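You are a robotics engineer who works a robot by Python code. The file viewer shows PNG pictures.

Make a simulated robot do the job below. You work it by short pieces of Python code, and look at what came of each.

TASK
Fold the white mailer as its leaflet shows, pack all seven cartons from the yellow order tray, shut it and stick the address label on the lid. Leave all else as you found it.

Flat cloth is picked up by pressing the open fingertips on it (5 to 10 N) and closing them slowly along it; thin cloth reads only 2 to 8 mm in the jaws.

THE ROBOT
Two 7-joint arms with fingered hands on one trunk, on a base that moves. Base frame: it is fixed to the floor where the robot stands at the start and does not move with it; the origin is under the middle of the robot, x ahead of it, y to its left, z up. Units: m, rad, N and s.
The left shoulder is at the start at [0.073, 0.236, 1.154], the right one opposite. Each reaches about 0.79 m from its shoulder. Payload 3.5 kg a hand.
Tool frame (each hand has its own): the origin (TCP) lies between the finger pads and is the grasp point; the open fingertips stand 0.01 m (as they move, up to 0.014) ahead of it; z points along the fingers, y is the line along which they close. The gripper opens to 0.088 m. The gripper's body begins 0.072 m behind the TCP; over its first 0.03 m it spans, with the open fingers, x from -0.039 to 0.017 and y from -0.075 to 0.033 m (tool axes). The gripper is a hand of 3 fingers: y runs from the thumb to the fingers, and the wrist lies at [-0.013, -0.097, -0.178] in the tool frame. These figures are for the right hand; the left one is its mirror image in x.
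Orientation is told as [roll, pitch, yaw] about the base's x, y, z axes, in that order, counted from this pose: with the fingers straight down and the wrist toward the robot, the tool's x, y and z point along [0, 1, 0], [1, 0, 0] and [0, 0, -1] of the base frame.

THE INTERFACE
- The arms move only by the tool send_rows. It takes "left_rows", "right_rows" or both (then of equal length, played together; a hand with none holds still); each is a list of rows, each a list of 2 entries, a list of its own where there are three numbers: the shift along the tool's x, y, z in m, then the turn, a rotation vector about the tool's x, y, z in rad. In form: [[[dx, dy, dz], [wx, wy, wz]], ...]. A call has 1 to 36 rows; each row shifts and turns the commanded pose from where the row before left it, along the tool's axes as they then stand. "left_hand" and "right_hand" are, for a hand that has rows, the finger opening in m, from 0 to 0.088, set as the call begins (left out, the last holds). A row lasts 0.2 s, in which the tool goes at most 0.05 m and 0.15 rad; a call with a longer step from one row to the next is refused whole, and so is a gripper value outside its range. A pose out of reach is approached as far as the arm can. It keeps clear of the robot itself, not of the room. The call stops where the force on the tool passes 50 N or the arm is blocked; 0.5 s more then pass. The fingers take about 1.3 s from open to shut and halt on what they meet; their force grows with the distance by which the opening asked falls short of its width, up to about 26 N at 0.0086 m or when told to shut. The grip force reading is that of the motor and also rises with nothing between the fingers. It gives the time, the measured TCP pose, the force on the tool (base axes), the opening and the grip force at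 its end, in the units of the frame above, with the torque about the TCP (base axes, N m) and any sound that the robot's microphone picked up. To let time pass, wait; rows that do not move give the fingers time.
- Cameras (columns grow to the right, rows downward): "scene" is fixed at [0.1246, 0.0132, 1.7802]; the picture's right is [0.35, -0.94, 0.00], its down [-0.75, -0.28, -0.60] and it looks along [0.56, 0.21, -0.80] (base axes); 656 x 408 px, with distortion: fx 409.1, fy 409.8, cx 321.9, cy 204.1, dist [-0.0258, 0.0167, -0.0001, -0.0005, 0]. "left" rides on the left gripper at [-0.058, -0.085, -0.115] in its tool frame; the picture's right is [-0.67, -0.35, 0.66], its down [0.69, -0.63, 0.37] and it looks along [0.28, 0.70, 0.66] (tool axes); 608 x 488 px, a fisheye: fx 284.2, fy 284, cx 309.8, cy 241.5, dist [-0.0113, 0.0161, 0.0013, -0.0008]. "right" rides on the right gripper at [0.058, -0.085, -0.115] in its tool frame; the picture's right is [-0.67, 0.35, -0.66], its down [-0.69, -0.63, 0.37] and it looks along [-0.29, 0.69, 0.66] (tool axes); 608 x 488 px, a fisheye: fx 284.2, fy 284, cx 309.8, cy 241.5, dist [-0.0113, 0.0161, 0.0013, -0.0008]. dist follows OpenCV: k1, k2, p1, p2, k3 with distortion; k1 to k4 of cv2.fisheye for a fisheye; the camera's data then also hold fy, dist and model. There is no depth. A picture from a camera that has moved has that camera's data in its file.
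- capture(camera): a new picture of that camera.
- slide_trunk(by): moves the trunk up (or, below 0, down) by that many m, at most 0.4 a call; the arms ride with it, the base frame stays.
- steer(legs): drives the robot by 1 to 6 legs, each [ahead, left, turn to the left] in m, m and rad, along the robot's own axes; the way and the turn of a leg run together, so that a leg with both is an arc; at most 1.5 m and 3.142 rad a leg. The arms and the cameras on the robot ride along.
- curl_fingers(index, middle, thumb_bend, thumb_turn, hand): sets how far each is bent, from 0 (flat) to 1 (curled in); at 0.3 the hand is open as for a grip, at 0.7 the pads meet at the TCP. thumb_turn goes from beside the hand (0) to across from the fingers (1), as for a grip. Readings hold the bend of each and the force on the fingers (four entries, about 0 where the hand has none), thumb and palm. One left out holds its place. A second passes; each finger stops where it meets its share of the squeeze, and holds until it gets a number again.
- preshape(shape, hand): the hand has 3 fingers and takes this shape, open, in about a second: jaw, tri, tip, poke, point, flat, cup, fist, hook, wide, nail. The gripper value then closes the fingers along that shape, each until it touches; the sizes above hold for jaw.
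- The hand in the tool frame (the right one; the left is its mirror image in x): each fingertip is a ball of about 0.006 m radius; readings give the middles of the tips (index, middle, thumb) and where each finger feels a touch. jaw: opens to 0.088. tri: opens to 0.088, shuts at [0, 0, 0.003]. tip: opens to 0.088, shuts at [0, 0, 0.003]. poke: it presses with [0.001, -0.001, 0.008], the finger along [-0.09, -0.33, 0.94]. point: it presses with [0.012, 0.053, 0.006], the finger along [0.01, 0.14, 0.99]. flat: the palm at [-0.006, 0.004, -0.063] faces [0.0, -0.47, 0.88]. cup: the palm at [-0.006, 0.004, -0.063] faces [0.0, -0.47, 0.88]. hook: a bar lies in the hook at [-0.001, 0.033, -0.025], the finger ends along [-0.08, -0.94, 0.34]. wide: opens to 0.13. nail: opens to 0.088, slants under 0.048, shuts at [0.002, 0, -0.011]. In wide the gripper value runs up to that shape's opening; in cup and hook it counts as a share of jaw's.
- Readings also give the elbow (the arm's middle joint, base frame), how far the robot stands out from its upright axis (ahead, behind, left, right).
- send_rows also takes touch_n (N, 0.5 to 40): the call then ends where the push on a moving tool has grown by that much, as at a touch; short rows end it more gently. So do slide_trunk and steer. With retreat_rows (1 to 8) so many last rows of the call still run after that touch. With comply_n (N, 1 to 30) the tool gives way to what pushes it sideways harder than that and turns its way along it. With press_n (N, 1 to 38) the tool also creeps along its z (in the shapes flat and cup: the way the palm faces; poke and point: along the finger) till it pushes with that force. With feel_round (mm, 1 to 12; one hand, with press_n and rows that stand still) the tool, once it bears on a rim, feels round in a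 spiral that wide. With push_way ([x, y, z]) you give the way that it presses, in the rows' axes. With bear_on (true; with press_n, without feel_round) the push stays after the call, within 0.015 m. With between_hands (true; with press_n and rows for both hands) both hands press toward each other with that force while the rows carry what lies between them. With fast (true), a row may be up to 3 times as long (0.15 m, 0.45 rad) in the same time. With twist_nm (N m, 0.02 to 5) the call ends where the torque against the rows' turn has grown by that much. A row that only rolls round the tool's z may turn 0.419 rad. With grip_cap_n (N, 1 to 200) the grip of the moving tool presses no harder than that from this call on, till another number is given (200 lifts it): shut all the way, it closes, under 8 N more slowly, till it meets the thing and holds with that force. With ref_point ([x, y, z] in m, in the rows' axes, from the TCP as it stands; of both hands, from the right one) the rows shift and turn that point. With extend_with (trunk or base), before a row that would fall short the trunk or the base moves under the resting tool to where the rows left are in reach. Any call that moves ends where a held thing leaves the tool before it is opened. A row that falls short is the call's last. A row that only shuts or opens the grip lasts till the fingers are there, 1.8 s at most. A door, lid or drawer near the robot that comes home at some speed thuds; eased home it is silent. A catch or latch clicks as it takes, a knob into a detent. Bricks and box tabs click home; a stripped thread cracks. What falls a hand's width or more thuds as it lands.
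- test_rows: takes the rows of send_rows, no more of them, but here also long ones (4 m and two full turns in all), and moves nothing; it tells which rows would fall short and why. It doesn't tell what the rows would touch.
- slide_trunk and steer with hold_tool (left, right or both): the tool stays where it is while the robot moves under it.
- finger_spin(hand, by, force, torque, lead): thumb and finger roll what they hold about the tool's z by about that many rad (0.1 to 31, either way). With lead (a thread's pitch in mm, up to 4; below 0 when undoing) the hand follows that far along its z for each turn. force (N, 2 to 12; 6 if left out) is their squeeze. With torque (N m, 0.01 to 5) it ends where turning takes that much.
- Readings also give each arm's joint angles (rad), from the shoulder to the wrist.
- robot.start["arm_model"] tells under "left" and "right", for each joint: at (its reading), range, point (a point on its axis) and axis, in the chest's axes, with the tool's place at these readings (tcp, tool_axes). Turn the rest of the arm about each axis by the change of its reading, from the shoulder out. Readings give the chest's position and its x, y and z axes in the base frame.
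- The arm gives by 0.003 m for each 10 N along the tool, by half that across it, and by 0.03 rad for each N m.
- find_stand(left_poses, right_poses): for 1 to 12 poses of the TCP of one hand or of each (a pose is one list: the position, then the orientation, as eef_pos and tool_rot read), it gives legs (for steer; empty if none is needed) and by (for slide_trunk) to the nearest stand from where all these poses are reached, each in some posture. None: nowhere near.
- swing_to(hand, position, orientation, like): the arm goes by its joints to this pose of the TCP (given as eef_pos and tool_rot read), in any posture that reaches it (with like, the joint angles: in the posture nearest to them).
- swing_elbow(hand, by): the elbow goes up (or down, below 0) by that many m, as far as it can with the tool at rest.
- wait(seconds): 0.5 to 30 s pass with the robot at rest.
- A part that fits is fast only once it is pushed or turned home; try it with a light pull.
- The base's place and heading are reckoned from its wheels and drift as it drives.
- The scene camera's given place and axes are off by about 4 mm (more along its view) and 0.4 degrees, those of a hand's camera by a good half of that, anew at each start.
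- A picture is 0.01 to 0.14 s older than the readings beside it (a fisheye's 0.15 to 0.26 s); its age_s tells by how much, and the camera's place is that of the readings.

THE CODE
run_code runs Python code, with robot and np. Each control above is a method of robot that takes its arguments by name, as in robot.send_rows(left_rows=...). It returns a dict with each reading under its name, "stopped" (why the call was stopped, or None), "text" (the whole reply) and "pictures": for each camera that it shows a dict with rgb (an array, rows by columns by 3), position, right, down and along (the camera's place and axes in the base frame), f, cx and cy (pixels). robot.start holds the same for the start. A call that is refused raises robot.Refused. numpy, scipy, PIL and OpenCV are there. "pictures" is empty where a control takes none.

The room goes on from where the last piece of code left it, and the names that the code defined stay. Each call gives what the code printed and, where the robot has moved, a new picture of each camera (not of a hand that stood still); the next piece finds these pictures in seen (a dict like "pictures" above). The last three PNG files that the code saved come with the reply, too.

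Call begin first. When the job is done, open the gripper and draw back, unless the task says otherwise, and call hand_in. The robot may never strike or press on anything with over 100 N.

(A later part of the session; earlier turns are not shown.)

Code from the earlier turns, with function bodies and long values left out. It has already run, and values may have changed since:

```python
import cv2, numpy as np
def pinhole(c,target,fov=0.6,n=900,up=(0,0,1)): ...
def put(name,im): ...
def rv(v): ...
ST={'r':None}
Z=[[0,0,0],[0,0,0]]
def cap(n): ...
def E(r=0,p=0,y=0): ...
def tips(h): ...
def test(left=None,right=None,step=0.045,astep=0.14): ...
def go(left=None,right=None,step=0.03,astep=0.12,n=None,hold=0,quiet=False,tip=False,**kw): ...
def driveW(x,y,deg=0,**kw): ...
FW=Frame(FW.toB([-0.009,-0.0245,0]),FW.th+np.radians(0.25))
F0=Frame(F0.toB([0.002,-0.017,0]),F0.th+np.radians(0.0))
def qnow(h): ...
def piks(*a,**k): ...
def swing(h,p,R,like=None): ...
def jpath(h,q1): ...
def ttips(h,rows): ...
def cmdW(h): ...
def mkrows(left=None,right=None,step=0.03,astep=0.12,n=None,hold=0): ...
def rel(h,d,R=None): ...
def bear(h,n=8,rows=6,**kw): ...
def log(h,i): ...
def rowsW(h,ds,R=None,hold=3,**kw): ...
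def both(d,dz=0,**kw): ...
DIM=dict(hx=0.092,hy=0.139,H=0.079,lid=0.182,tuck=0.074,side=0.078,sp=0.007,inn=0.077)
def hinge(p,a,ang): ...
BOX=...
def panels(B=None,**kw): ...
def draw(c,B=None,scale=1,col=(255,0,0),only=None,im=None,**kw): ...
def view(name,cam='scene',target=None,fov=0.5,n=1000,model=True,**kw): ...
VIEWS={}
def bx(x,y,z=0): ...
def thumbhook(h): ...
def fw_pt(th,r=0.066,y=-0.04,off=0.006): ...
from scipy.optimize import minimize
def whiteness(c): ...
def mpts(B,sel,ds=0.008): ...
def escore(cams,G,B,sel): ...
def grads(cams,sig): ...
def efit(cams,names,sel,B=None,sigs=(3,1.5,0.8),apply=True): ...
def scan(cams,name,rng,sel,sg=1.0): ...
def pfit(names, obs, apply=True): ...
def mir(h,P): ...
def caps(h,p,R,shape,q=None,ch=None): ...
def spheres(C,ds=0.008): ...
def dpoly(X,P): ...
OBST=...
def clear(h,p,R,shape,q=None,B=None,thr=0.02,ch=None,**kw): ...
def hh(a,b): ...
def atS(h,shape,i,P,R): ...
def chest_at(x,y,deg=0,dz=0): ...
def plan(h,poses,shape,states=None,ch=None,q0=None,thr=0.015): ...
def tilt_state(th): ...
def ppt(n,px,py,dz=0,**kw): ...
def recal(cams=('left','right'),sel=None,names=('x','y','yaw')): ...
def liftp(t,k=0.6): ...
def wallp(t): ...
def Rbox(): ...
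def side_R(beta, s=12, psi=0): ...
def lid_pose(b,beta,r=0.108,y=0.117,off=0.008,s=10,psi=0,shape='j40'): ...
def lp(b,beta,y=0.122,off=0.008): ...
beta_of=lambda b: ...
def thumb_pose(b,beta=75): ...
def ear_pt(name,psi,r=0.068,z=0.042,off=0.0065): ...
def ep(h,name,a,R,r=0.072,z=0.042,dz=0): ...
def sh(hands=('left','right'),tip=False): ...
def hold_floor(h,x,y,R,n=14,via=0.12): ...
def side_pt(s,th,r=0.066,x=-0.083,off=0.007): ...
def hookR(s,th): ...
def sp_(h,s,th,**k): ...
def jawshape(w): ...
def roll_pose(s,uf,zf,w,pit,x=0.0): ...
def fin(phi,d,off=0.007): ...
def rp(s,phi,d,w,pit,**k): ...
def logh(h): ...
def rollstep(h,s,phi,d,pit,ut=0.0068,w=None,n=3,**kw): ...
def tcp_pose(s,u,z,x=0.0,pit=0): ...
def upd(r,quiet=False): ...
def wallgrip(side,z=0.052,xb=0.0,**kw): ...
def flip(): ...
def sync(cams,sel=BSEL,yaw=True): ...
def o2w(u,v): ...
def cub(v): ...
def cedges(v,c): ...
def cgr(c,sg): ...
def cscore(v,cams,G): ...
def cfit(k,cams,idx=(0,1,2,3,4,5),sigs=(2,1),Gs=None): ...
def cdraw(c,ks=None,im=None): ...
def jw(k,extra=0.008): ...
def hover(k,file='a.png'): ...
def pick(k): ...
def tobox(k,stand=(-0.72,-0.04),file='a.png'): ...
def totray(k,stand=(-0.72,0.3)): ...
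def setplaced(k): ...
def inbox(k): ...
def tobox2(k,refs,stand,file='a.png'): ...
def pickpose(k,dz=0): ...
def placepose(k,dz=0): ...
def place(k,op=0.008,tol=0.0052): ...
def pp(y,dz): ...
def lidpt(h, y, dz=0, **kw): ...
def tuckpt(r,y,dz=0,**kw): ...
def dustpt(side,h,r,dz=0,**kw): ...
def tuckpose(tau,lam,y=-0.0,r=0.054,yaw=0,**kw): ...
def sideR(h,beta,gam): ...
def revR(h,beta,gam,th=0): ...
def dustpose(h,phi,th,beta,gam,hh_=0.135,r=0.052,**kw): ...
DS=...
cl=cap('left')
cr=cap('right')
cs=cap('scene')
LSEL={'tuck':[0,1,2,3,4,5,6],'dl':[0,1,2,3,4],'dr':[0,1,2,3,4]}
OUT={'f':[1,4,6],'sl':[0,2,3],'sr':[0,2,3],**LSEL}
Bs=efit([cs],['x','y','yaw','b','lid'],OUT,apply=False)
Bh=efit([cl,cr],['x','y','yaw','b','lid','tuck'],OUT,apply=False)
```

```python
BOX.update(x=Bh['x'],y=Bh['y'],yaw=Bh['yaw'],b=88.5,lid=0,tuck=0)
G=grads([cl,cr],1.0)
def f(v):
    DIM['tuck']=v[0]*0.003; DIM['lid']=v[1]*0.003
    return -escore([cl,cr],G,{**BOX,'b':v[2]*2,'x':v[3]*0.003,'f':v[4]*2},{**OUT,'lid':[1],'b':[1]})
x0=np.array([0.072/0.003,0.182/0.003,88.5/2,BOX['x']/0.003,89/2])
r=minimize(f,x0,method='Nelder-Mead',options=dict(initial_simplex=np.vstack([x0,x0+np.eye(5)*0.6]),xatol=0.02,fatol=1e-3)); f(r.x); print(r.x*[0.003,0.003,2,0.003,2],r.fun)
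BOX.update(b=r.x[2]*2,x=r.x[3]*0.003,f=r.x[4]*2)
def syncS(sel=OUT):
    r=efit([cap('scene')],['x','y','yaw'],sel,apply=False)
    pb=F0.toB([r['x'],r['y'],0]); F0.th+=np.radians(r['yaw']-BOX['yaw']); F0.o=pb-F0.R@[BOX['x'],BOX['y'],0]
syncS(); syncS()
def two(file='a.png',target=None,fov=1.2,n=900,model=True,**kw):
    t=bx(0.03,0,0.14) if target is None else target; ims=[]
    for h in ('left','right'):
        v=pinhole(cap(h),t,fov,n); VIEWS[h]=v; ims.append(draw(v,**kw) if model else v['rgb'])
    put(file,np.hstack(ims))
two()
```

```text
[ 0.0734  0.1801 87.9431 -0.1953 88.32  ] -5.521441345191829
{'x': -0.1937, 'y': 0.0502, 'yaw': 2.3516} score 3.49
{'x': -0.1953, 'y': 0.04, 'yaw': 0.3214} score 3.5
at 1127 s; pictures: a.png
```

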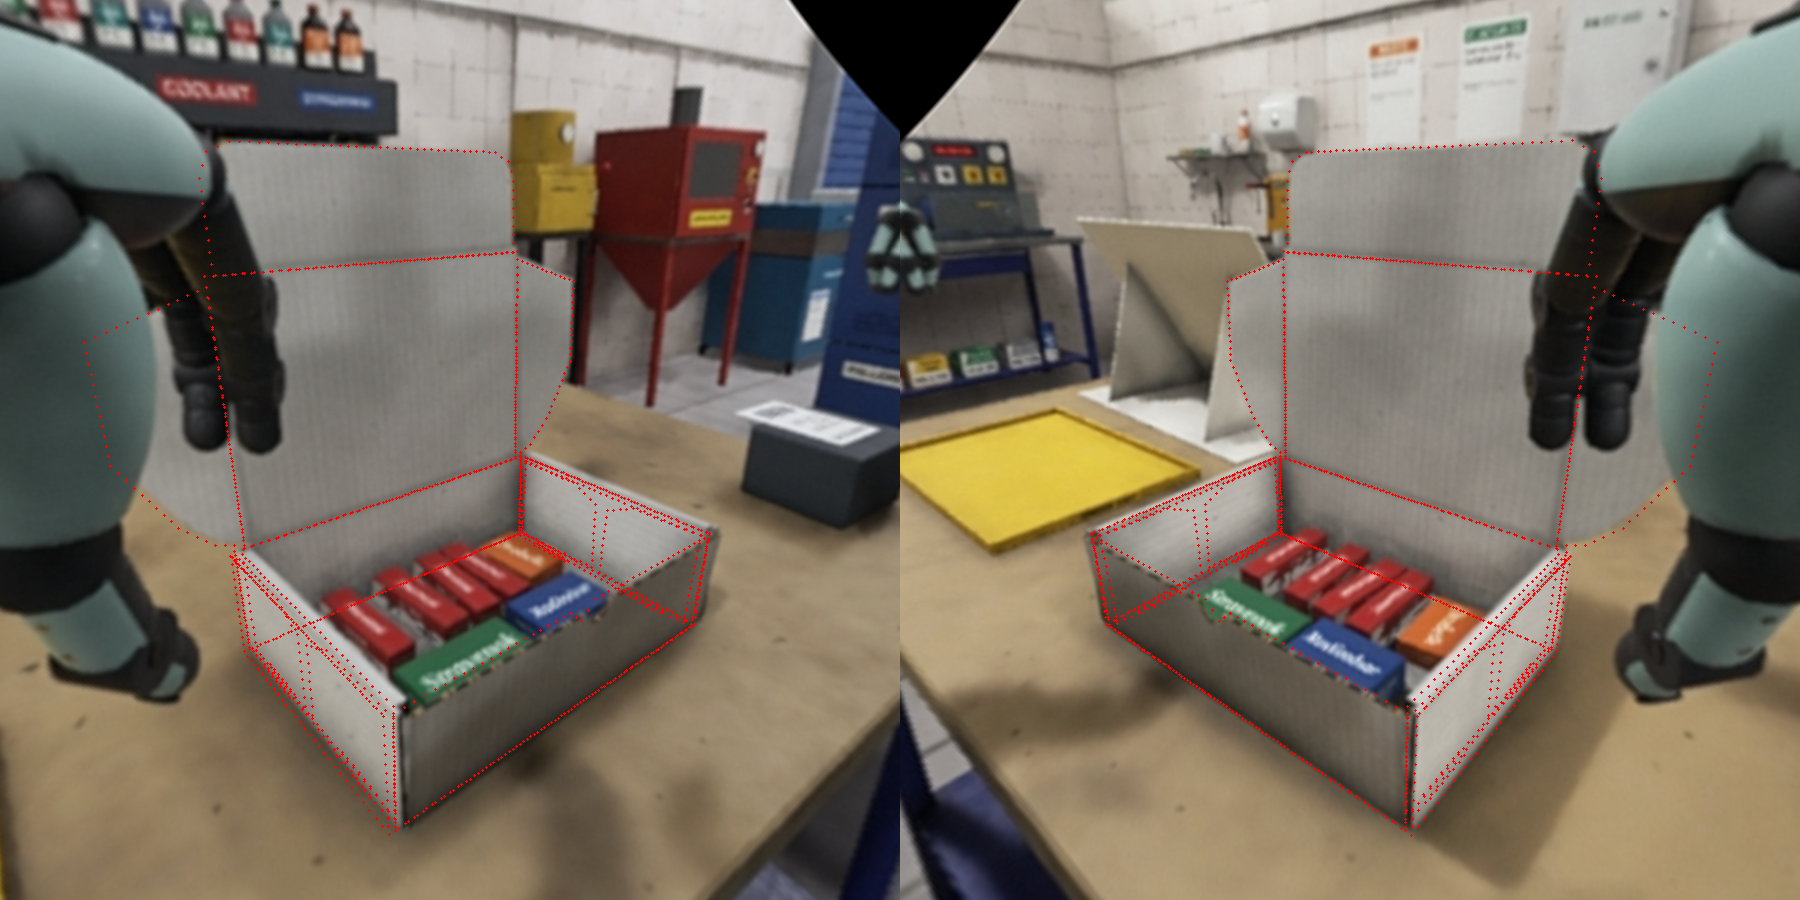

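```python
def tuckpt(r,y,dz=0,**kw):
    M=panels(**kw)['tuck'][1]; return (M@[0.171+DIM['lid']+r,y,0.001+dz,1])[:3]
def lamof(t): return 12+t*0.7
p,R=tuckpose(0,lamof(0),y=0.0,r=0.055)
pre=p-R[:,2]*0.05
test(left=[(pre+[-0.1,0.1,0.0],R),(pre,R),(p,R)])
go(left=[(np.array([-0.3,0.22,0.37]),E(0,-15,-15)),(pre,R)],hold=1,quiet=True,left_hand=0.04)
go(left=[(p,R)],step=0.01,hold=2)
upd(robot.send_rows(left_rows=[Z]*8,left_hand=0.0,grip_cap_n=200)); sh(['left'])
_=view('a.png','right',target=bx(0.06,0,0.22),fov=1.2)
```

```text
every row is in reach
left p [-0.091   0.0404  0.3178] rpy [  0.1 -11.9   0.2] F [ 0.3 -0.2 -0.8] w 0.039 g 0.1 ff [0.1, 0.1, 0.1, 0.1, 0.0, 0.1] q [ 1.5  0.4 -1.   1.1  1.1 -1.5  1.5] touch None
left p [-0.0903  0.0409  0.3192] rpy [  0.  -11.8   0.1] F [ 0.3 -1.5 -0.1] w 0.0 g 26.2 ff [16.1, 10.2, 0.0, 0.0, 26.2, 0.0] q [ 1.5  0.4 -1.   1.1  1.1 -1.5  1.5] touch [[-0.0056, 0.0028, 0.003], [0.0116, 0.0017, 0.0017], [0.0001, -0.0007, 0.0024]]
at 1136 s; pictures: scene, left, a.png
```

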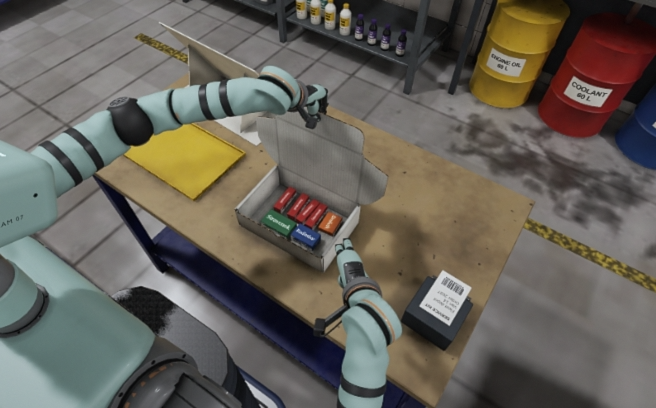

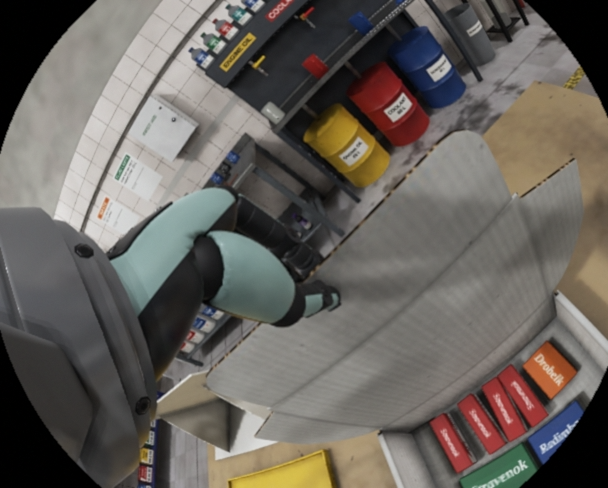

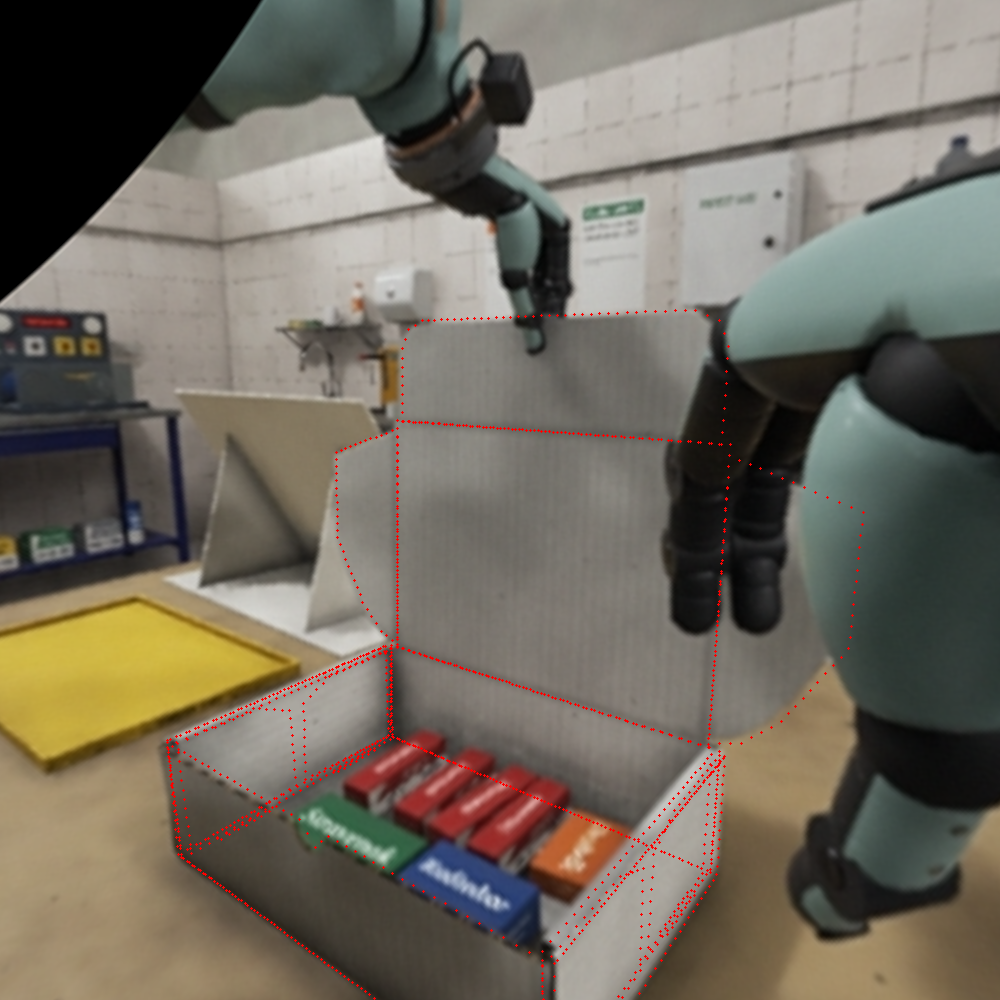

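```python
def tarc(t0,t1,d=2.5,chunk=15,fmax=16,**kw):
    for a in np.arange(t0,t1-1e-6,chunk):
        b=min(a+chunk,t1); n=max(1,int(round((b-a)/d)))
        go(left=[tuckpose(t,lamof(t),r=0.055,**kw) for t in np.linspace(a,b,n+1)[1:]],n=1,hold=3,quiet=True)
        F=np.array(ST['r']['left_mean force'])@FW.R; print(b,'F',F.round(1),'T',(np.array(ST['r']['left_torque'])@FW.R).round(2),'w',ST['r']['left_gripper_width'],ST['r']['left_touch'])
        if np.linalg.norm(F)>fmax or ST['r'].get('stopped'): break
tarc(0,45)
_=view('a.png','right',target=bx(0.06,0,0.2),fov=1.2,tuck=45)
```

```text
15.0 F [ 0.2 -0.2  0.7] T [-0.02  0.08  0.04] w 0.0 [[-0.0037, 0.0028, 0.0027], [0.0058, 0.0028, 0.0022], [0.0, -0.001, 0.0033]]
30.0 F [-0.8  0.8  7.9] T [0.   0.09 0.03] w 0.0 [[-0.0052, 0.0032, 0.0033], [0.0077, 0.003, 0.0024], [-0.0012, 0.0002, 0.0037]]
45.0 F [-2.3  0.  15.6] T [-0.02  0.05 -0.04] w 0.0 [[-0.0049, 0.0032, 0.0031], [0.0075, 0.0042, 0.0015], [-0.0011, 0.0008, 0.0034]]
at 1142 s; pictures: scene, left, a.png
```

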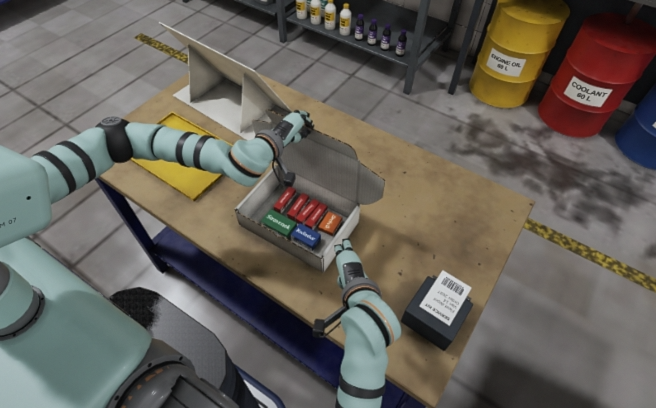

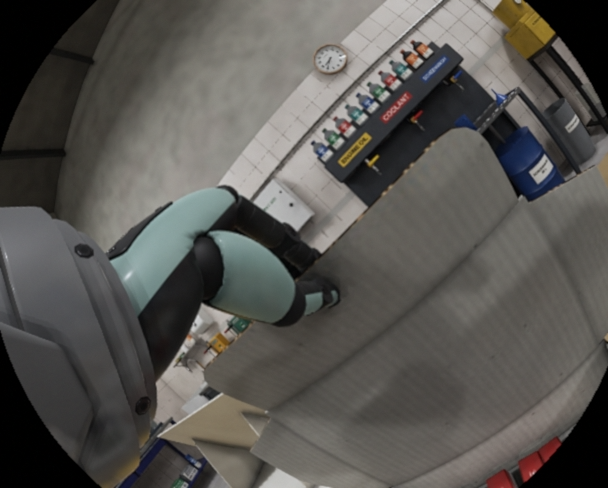

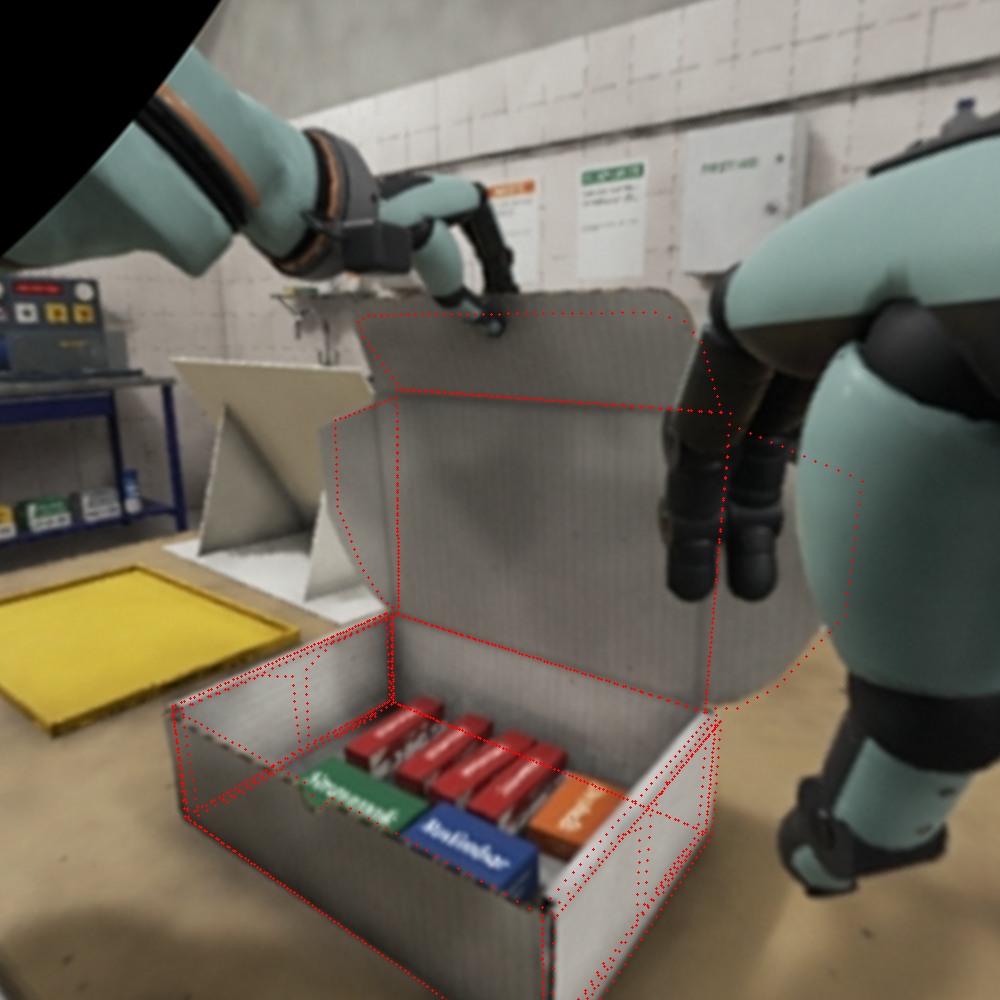

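```python
cl=cap('left'); cr=cap('right'); cs=cap('scene')
for st in (dict(lid=7,tuck=15),dict(lid=5,tuck=25)):
    r=efit([cl,cr,cs],['lid','tuck'],{**LSEL,'lid':[1]},B={**BOX,**st},apply=False)
two('a.png',target=bx(0.06,0,0.24),fov=1.5,**r)
logh('left')
M=panels(**r)['tuck'][1]; print((np.linalg.inv(M)@np.c_[tips('left'),np.ones(3)].T).T[:,:3]-[0.171+DIM['lid'],0,0.001])
```

```text
{'lid': 7.2964, 'tuck': 20.2663} score 6.05
{'lid': 7.2988, 'tuck': 20.2104} score 6.05
   tips(box) [[0.0665, -0.0042, 0.3124], [0.0653, 0.009, 0.3126], [0.0579, 0.0, 0.3086]] F [-2.3  0.  15.6] ff [19.3, 11.7, 0.1, 0.0, 26.6, 0.1] w 0.0 g 26.2
[[ 0.053  -0.0042 -0.0121]
 [ 0.0538  0.009  -0.0111]
 [ 0.0533  0.     -0.0027]]
at 1142 s; pictures: a.png
```

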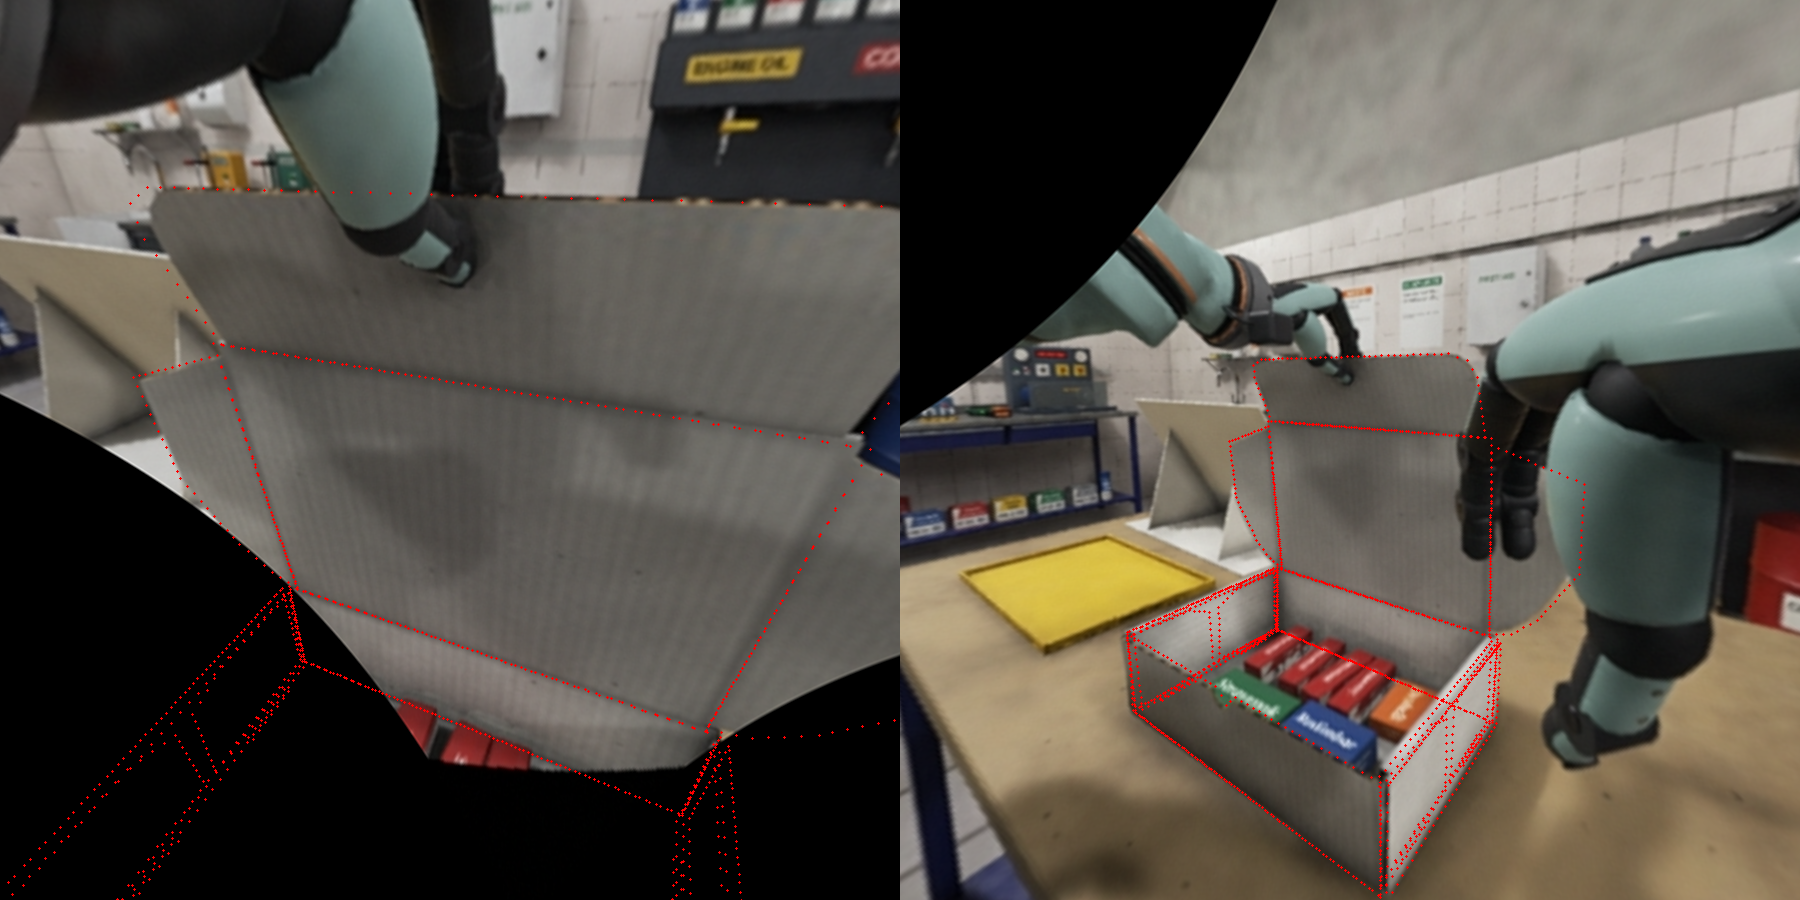

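```python
tarc(45,80,chunk=7,fmax=21)
cl=cap('left'); cr=cap('right'); cs=cap('scene')
r=efit([cl,cr,cs],['lid','tuck'],{**LSEL,'lid':[1]},B={**BOX,'lid':2,'tuck':70},apply=False)
two('a.png',target=bx(0.06,0,0.24),fov=1.5,**r); logh('left')
```

```text
52.0 F [-2.   1.2 14.5] T [-0.03 -0.08 -0.02] w 0.0 [[-0.0047, 0.0045, 0.003], [0.0073, 0.0056, 0.0028], [-0.0012, 0.0028, 0.0023]]
59.0 F [-1.7  0.1 12.1] T [-0.01 -0.16  0.  ] w 0.0 [[-0.0047, 0.0047, 0.0034], [0.0093, 0.0048, 0.0035], [0.0001, 0.0018, 0.0024]]
66.0 F [-1.4  0.9  9.9] T [ 0.02 -0.08 -0.02] w 0.0 [[-0.0052, 0.0048, 0.0039], [0.0088, 0.0056, 0.004], [0.0, 0.002, 0.0018]]
73.0 F [-1.1  0.   7.9] T [ 0.   -0.12 -0.01] w 0.0 [[-0.005, 0.0042, 0.0043], [0.009, 0.0042, 0.004], [-0.0011, 0.0008, 0.002]]
80.0 F [-1.2  1.5  7.2] T [-0.   -0.1  -0.04] w 0.0 [[-0.0061, 0.0038, 0.0041], [0.0093, 0.0042, 0.0048], [-0.0009, 0.0009, 0.0023]]
{'lid': 0.2969, 'tuck': 72.9931} score 7.79
   tips(box) [[0.052, -0.0068, 0.2819], [0.0521, 0.0089, 0.282], [0.0473, -0.0005, 0.275]] F [-1.2  1.5  7.2] ff [19.5, 10.5, 0.1, 0.1, 23.6, 0.0] w 0.0 g 26.0
at 1149 s; pictures: scene, left, a.png
```

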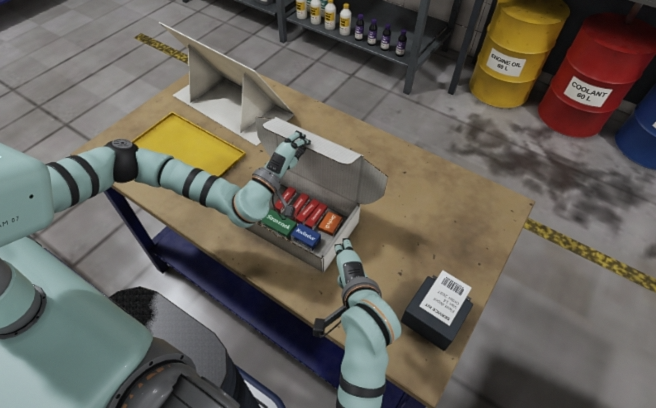

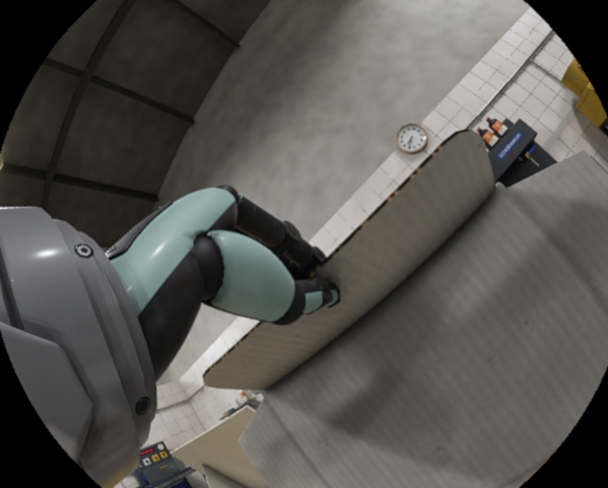

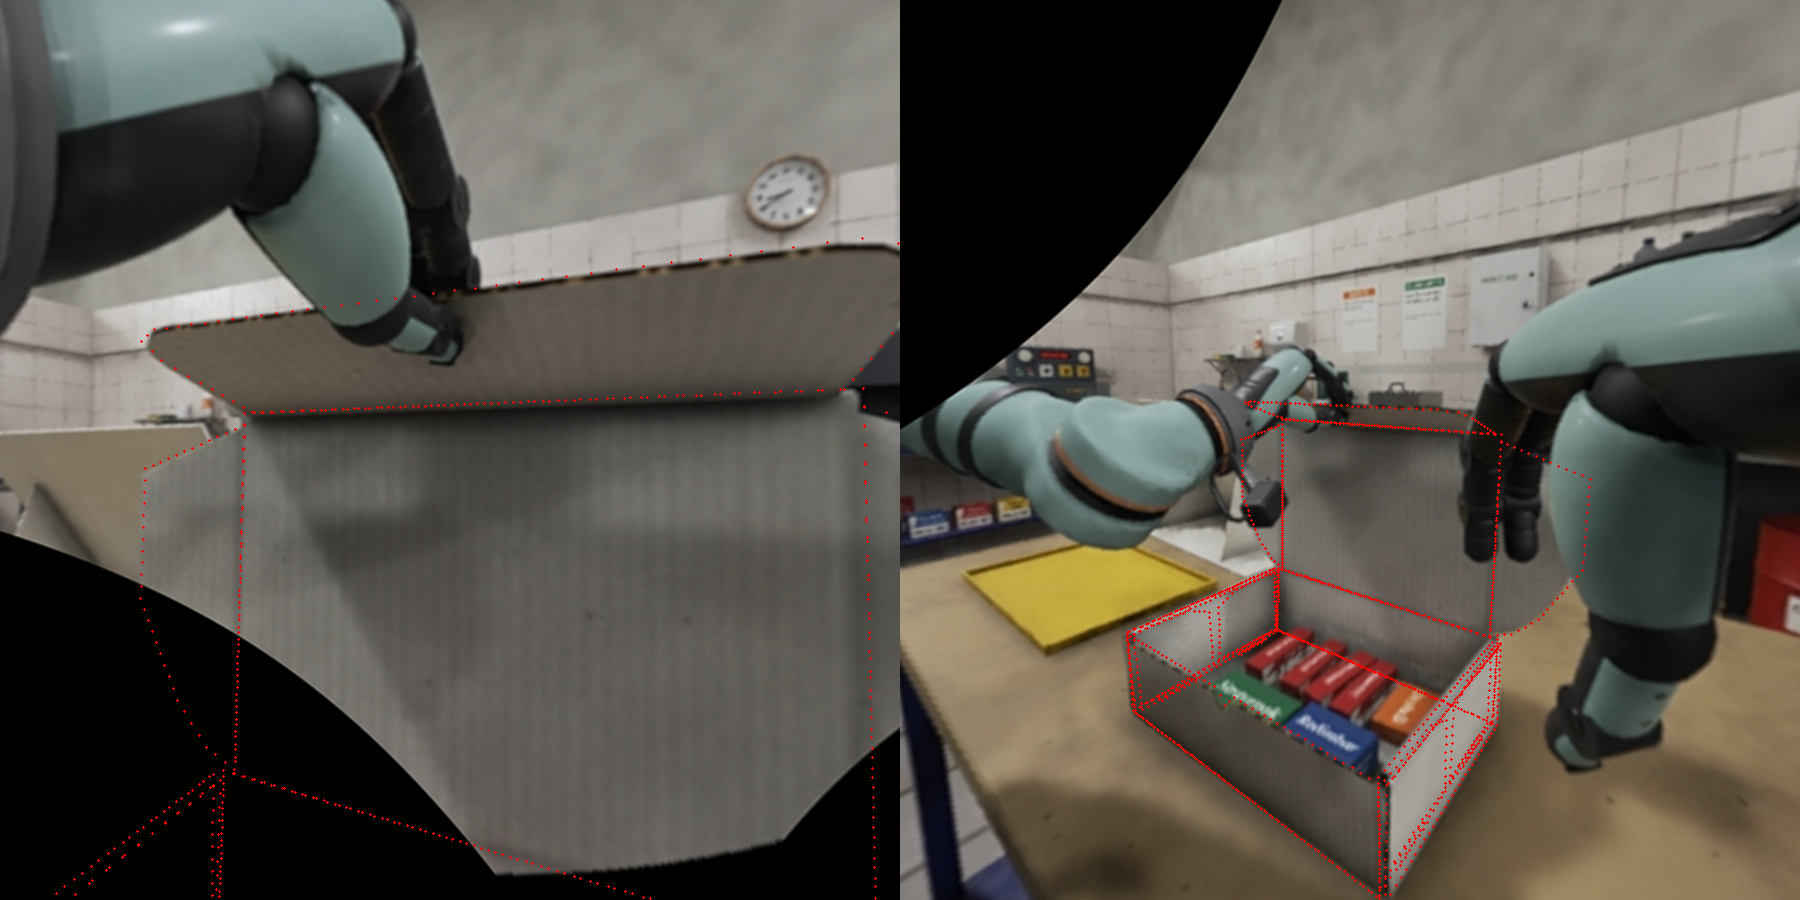

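```python
tarc(80,110,chunk=10,fmax=14)
cl=cap('left'); cr=cap('right'); cs=cap('scene')
r=efit([cl,cr,cs],['lid','tuck'],{**LSEL,'lid':[1]},B={**BOX,'lid':0,'tuck':103},apply=False); logh('left')
for t in (102,94,86,78,70):
    go(left=[tuckpose(t,lamof(t),r=0.055)],n=3,hold=4,quiet=True)
    F=np.array(ST['r']['left_mean force'])@FW.R; print(t,F.round(1))
    if F[2]<0.8: break
```

```text
90.0 F [-1.   0.   6.5] T [ 0.01 -0.13 -0.01] w 0.0 [[-0.0062, 0.0032, 0.004], [0.0088, 0.0032, 0.0044], [-0.0013, 0.001, 0.0019]]
100.0 F [-0.7  1.5  6. ] T [-0.   -0.15  0.02] w 0.0 [[-0.0064, 0.0044, 0.0038], [0.0102, 0.0042, 0.0037], [-0.001, 0.0013, 0.0014]]
110.0 F [-0.7  1.   6.4] T [ 0.04 -0.15 -0.01] w 0.0 [[-0.006, 0.0041, 0.0039], [0.0091, 0.0038, 0.0051], [-0.0021, -0.0001, 0.0011]]
{'lid': 0.0412, 'tuck': 104.2518} score 9.05
   tips(box) [[0.0497, -0.0068, 0.2521], [0.0482, 0.0083, 0.2534], [0.0479, -0.0025, 0.2443]] F [-0.7  1.   6.4] ff [19.0, 10.9, 0.1, 0.0, 23.9, 0.0] w 0.0 g 26.5
102 [-0.6  1.1  4.2]
94 [0.1 0.4 3.5]
86 [-0.  -1.3  2.3]
78 [ 0.1 -0.1  1.6]
70 [0.5 0.5 0.2]
at 1161 s; pictures: scene, left
```

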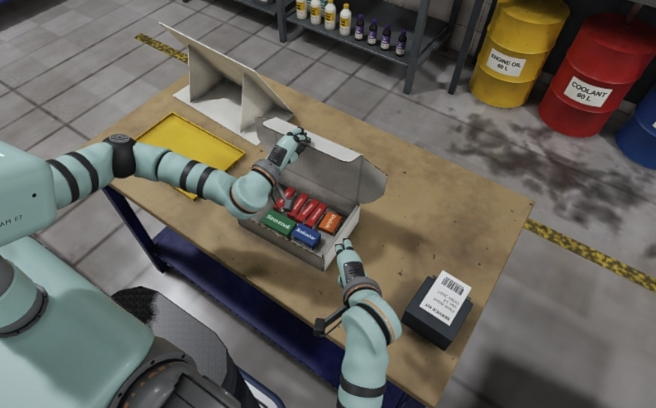

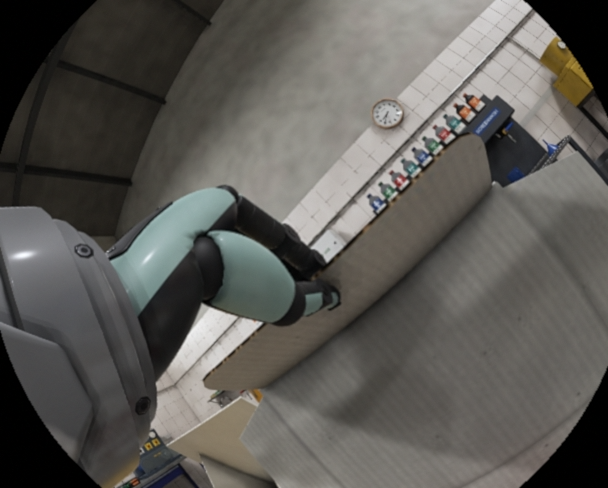

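```python
upd(robot.send_rows(left_rows=[Z]*7,left_hand=0.04))
p,R=cmdW('left')
go(left=[(p-R[:,2]*0.05,R),(np.array([-0.32,0.25,0.3]),E(0,-30,-30))],hold=2,quiet=True)
cl=cap('left'); cr=cap('right'); cs=cap('scene')
BOX.update(tuck=67)
efit([cl,cr,cs],['x','y','yaw','lid','tuck'],{**OUT,'lid':[1]})
two('a.png')
def dsched(phi,th):
    beta=np.interp(phi,[0,45,98],[55,32,15]); gam=np.interp(th,[0,50],[25,0])
    return beta,gam
def dp(h,phi,th=0,**kw):
    b,g=dsched(phi,th); return dustpose(h,phi,th,b,g,hh_=0.125,r=0.056,**kw)
DS=[(0,0),(25,0),(50,0),(75,0),(98,0),(98,20),(98,35),(98,50),(93,54)]
for X in (-0.69,-0.73):
    ch=chest_at(X,0.04,0); print(X)
    for h in ('right',):
        plan(h,[dp(h,*d) for d in DS],'shut',[dict(dl=d[0],dr=d[0],lid=d[1]) for d in DS],ch=ch,thr=0.015,q0=np.array([1,0.5,-0.7,1.0,1.8,-1.4,-0.8]))
```

```text
{'x': -0.1933, 'y': 0.0401, 'yaw': 1.1745, 'lid': 0.9333, 'tuck': 64.9983} score 8.78
-0.69
right 0 q [ 1.1  0.4  0.4  0.4  2.1 -2.4 -2.1] err 0.000 m 0.38 {'middle-dr': -3, 'thumb-dr': -1, 'index-dr': -1}
right 1 q [ 0.7  0.4  0.2  1.1  2.2 -2.  -1.9] err 0.000 m 0.70 {'middle-dr': -2, 'thumb-dr': 0, 'index-dr': 0}
right 2 q [ 0.5  0.4  0.1  1.5  2.  -1.7 -1.8] err 0.000 m 0.77 {'middle-dr': -1, 'thumb-dr': 0, 'index-dr': 0}
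right 3 q [ 0.4  0.4 -0.   1.7  1.8 -1.4 -1.7] err 0.000 m 0.80 {'index-dr': -1, 'thumb-dr': 0, 'middle-dr': 0}
right 4 q [ 0.4  0.5 -0.2  1.8  1.5 -1.1 -1.6] err 0.000 m 0.72 {'index-dr': -2, 'thumb-dr': 0, 'middle-dr': 0}
right 5 q [ 0.2  0.5 -0.2  1.9  1.5 -0.9 -1.9] err 0.000 m 0.62 {'index-dr': -2, 'thumb-dr': 0, 'middle-dr': 0}
right 6 q [ 0.1  0.3 -0.1  1.9  1.7 -0.9 -2.3] err 0.000 m 0.64 {'index-dr': -2, 'thumb-dr': 0, 'middle-dr': 0}
right 7 q [-0.   0.   0.1  1.8  1.8 -1.2 -2.7] err 0.000 m 0.33 {'index-dr': -1, 'thumb-dr': 0, 'middle-dr': 0}
right 8 q [-0.  -0.   0.1  1.7  1.9 -1.3 -2.7] err 0.000 m 0.32 {'index-dr': -1, 'thumb-dr': 0, 'middle-dr': 0}
-0.73
right 0 q [ 1.2  0.4  0.7  0.2  1.6 -2.2 -2.4] err 0.028 m 0.12 {'middle-dr': -3, 'thumb-dr': -1, 'index-dr': -1}
right 1 q [ 0.7  2.6  1.3  0.   2.9 -2.3 -3. ] err 1.189 m 0.00 {'middle-dr': -2, 'thumb-dr': 0, 'index-dr': 0}
right 2 q [-1.   2.6  1.8  0.   2.7 -2.9 -3. ] err 0.659 m 0.00 {'middle-dr': -1, 'thumb-dr': 0, 'index-dr': 0}
right 3 q [-1.1  2.6  1.8  0.   2.3 -2.6 -3. ] err 0.685 m 0.00 {'index-dr': -1, 'thumb-dr': 0, 'middle-dr': 0}
right 4 q [-0.9  2.6  1.7  0.   2.2 -2.2 -3. ] err 0.741 m 0.00 {'index-dr': -2, 'thumb-dr': 0, 'middle-dr': 0}
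right 5 q [-0.5  2.6  1.7  0.   2.  -1.9 -3. ] err 0.859 m 0.00 {'index-dr': -2, 'thumb-dr': 0, 'middle-dr': 0}
right 6 q [ 0.3  2.6  1.7  0.   1.9 -1.8 -3. ] err 1.113 m 0.00 {'index-dr': -2, 'thumb-dr': 0, 'middle-dr': 0}
right 7 q [ 1.7  2.6  1.6  0.   1.8 -1.6 -3. ] err 1.309 m 0.00 {'index-dr': -1, 'thumb-dr': 0, 'middle-dr': 0}
right 8 q [ 2.7  2.6  1.5  0.   1.6 -1.4 -3. ] err 1.251 m 0.00 {'index-dr': -1, 'thumb-dr': 0, 'middle-dr': 0}
at 1168 s; pictures: scene, left, a.png
```

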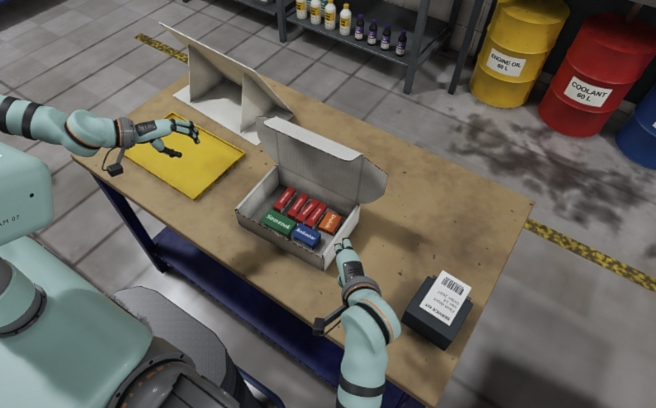

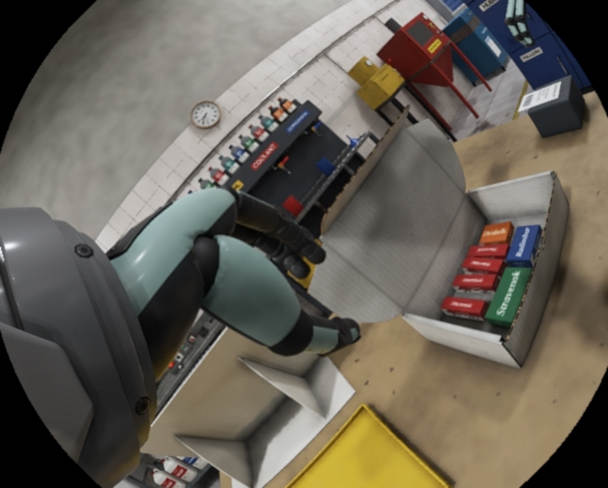

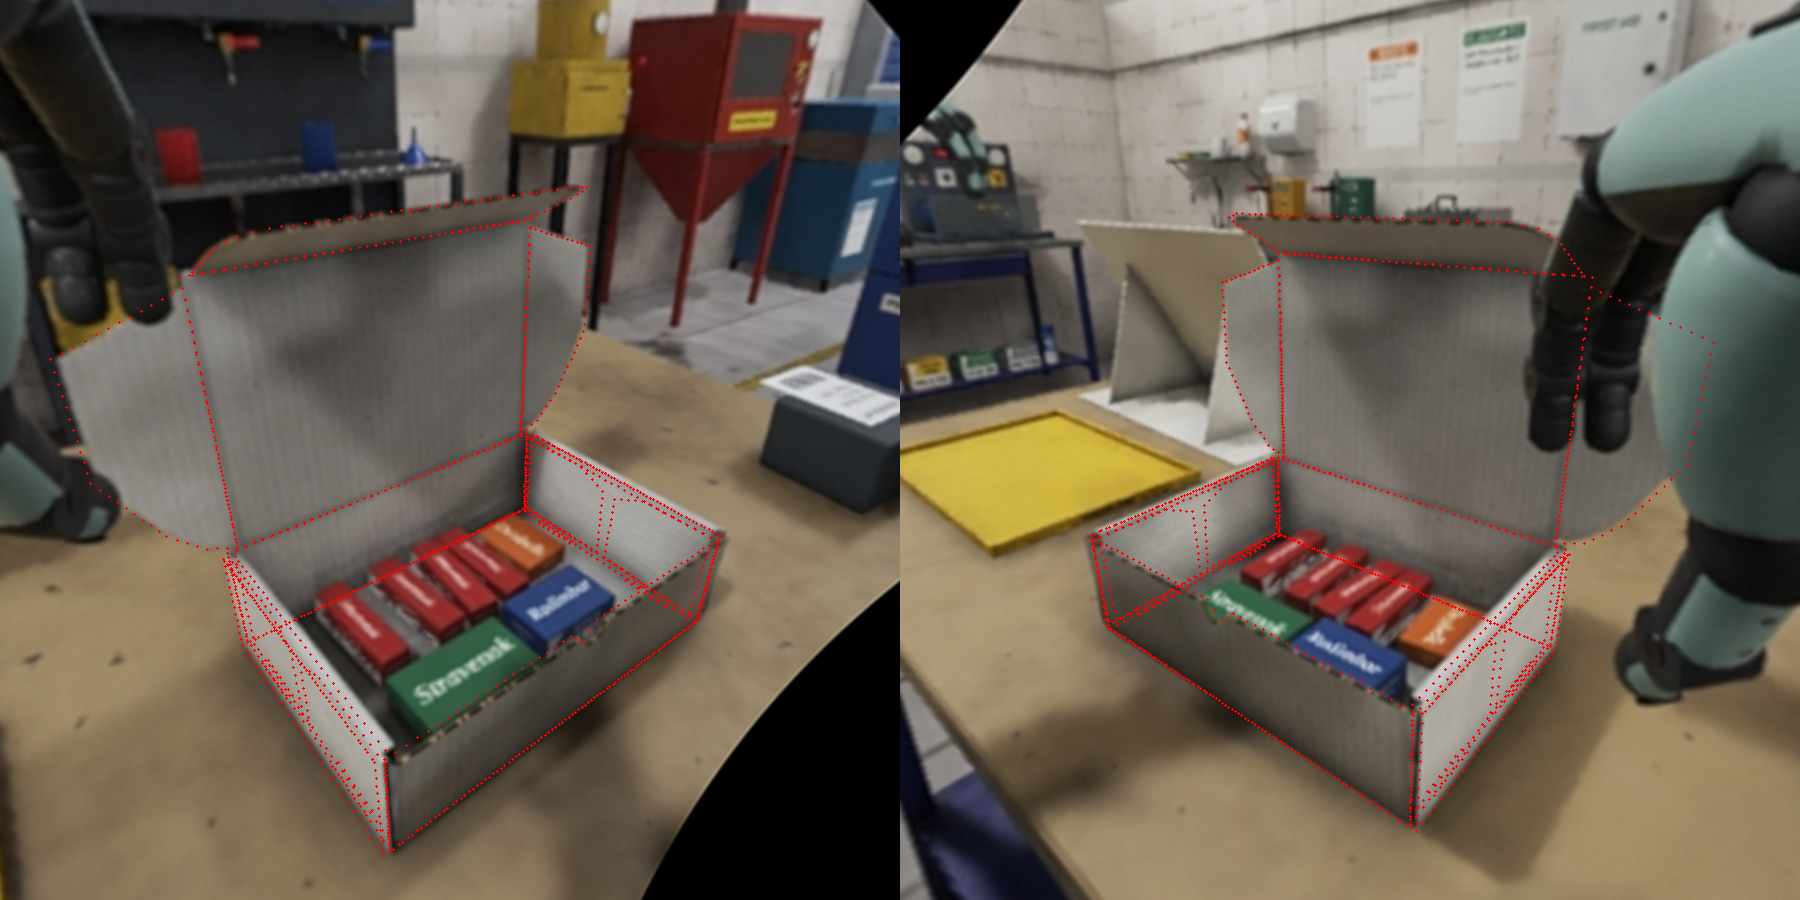

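```python
OBST['gusset']=np.array([[-0.035,0.39,0],[0.03,0.39,0.25],[0.16,0.39,0]]); OBST['gusset']=np.vstack([OBST['gusset'],[[0.06,0.39,0]]])
ch=chest_at(-0.675,0.04,0)
def pre(h,d=0.06,back=0):
    p,R=dp(h,0); s=1 if h=='left' else -1
    return (p+Rbox()@[-back,s*d,0],R)
for h in ('left','right'):
    plan(h,[pre(h,0.05,0.08),pre(h,0.045),dp(h,0)],jawshape(0.05),ch=ch,thr=0.04,q0=np.array([1,0.5,-0.7,1.0,1.8,-1.4,-0.8]))
go(left=[(pre('left',0.05,0.17)[0]+[0,0,0.02],pre('left')[1])],right=[(pre('right',0.05,0.17)[0]+[0,0,0.02],pre('right')[1])],left_hand=0.05,right_hand=0.05)
driveW(-0.675,0.04,0)
print(ST['r']['stands out'])
```

```text
left 0 q [ 0.6  0.6 -0.   1.3  2.6 -2.1 -1.9] err 0.000 m 0.26 {}
left 1 q [ 0.9  0.5  0.2  0.7  2.4 -2.4 -2. ] err 0.000 m 0.44 {'middle-dl': 17, 'index-dl': 22}
left 2 q [ 0.9  0.4  0.1  0.8  2.3 -2.3 -2. ] err 0.000 m 0.52 {'middle-dl': 15, 'index-dl': 18, 'thumb-dl': 22, 'middle-lid': 35}
right 0 q [ 0.6  0.6 -0.   1.2  2.6 -2.2 -1.9] err 0.000 m 0.22 {}
right 1 q [ 1.1  0.5  0.3  0.4  2.3 -2.5 -2. ] err 0.000 m 0.35 {'middle-dr': 17, 'index-dr': 22}
right 2 q [ 1.   0.4  0.2  0.7  2.3 -2.4 -2. ] err 0.000 m 0.51 {'middle-dr': 15, 'index-dr': 18, 'thumb-dr': 22, 'middle-lid': 35}
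left p [-0.27    0.2736  0.227 ] rpy [  64.9   -0.2 -143.7] F [-0.1 -0.4 -0.6] w 0.0482 g 0.0 ff [0.0, 0.0, 0.0, 0.0, 0.0, 0.0] q [ 0.6  1.1 -0.6  1.4 -1.2  1.6 -0.1] touch None
right p [-0.2601 -0.1981  0.2262] rpy [-64.7   0.2 146.2] F [-0.3  0.2  0.6] w 0.0499 g 0.1 ff [0.1, 0.0, 0.0, 0.0, 0.0, 0.0] q [ 0.6  0.6  0.1  1.3  2.7 -2.2 -1.8] touch None
base [-0.676  0.04   0.173]
[0.542, 0.25, 0.552, 0.48]
at 1173 s; pictures: scene, right, left
```

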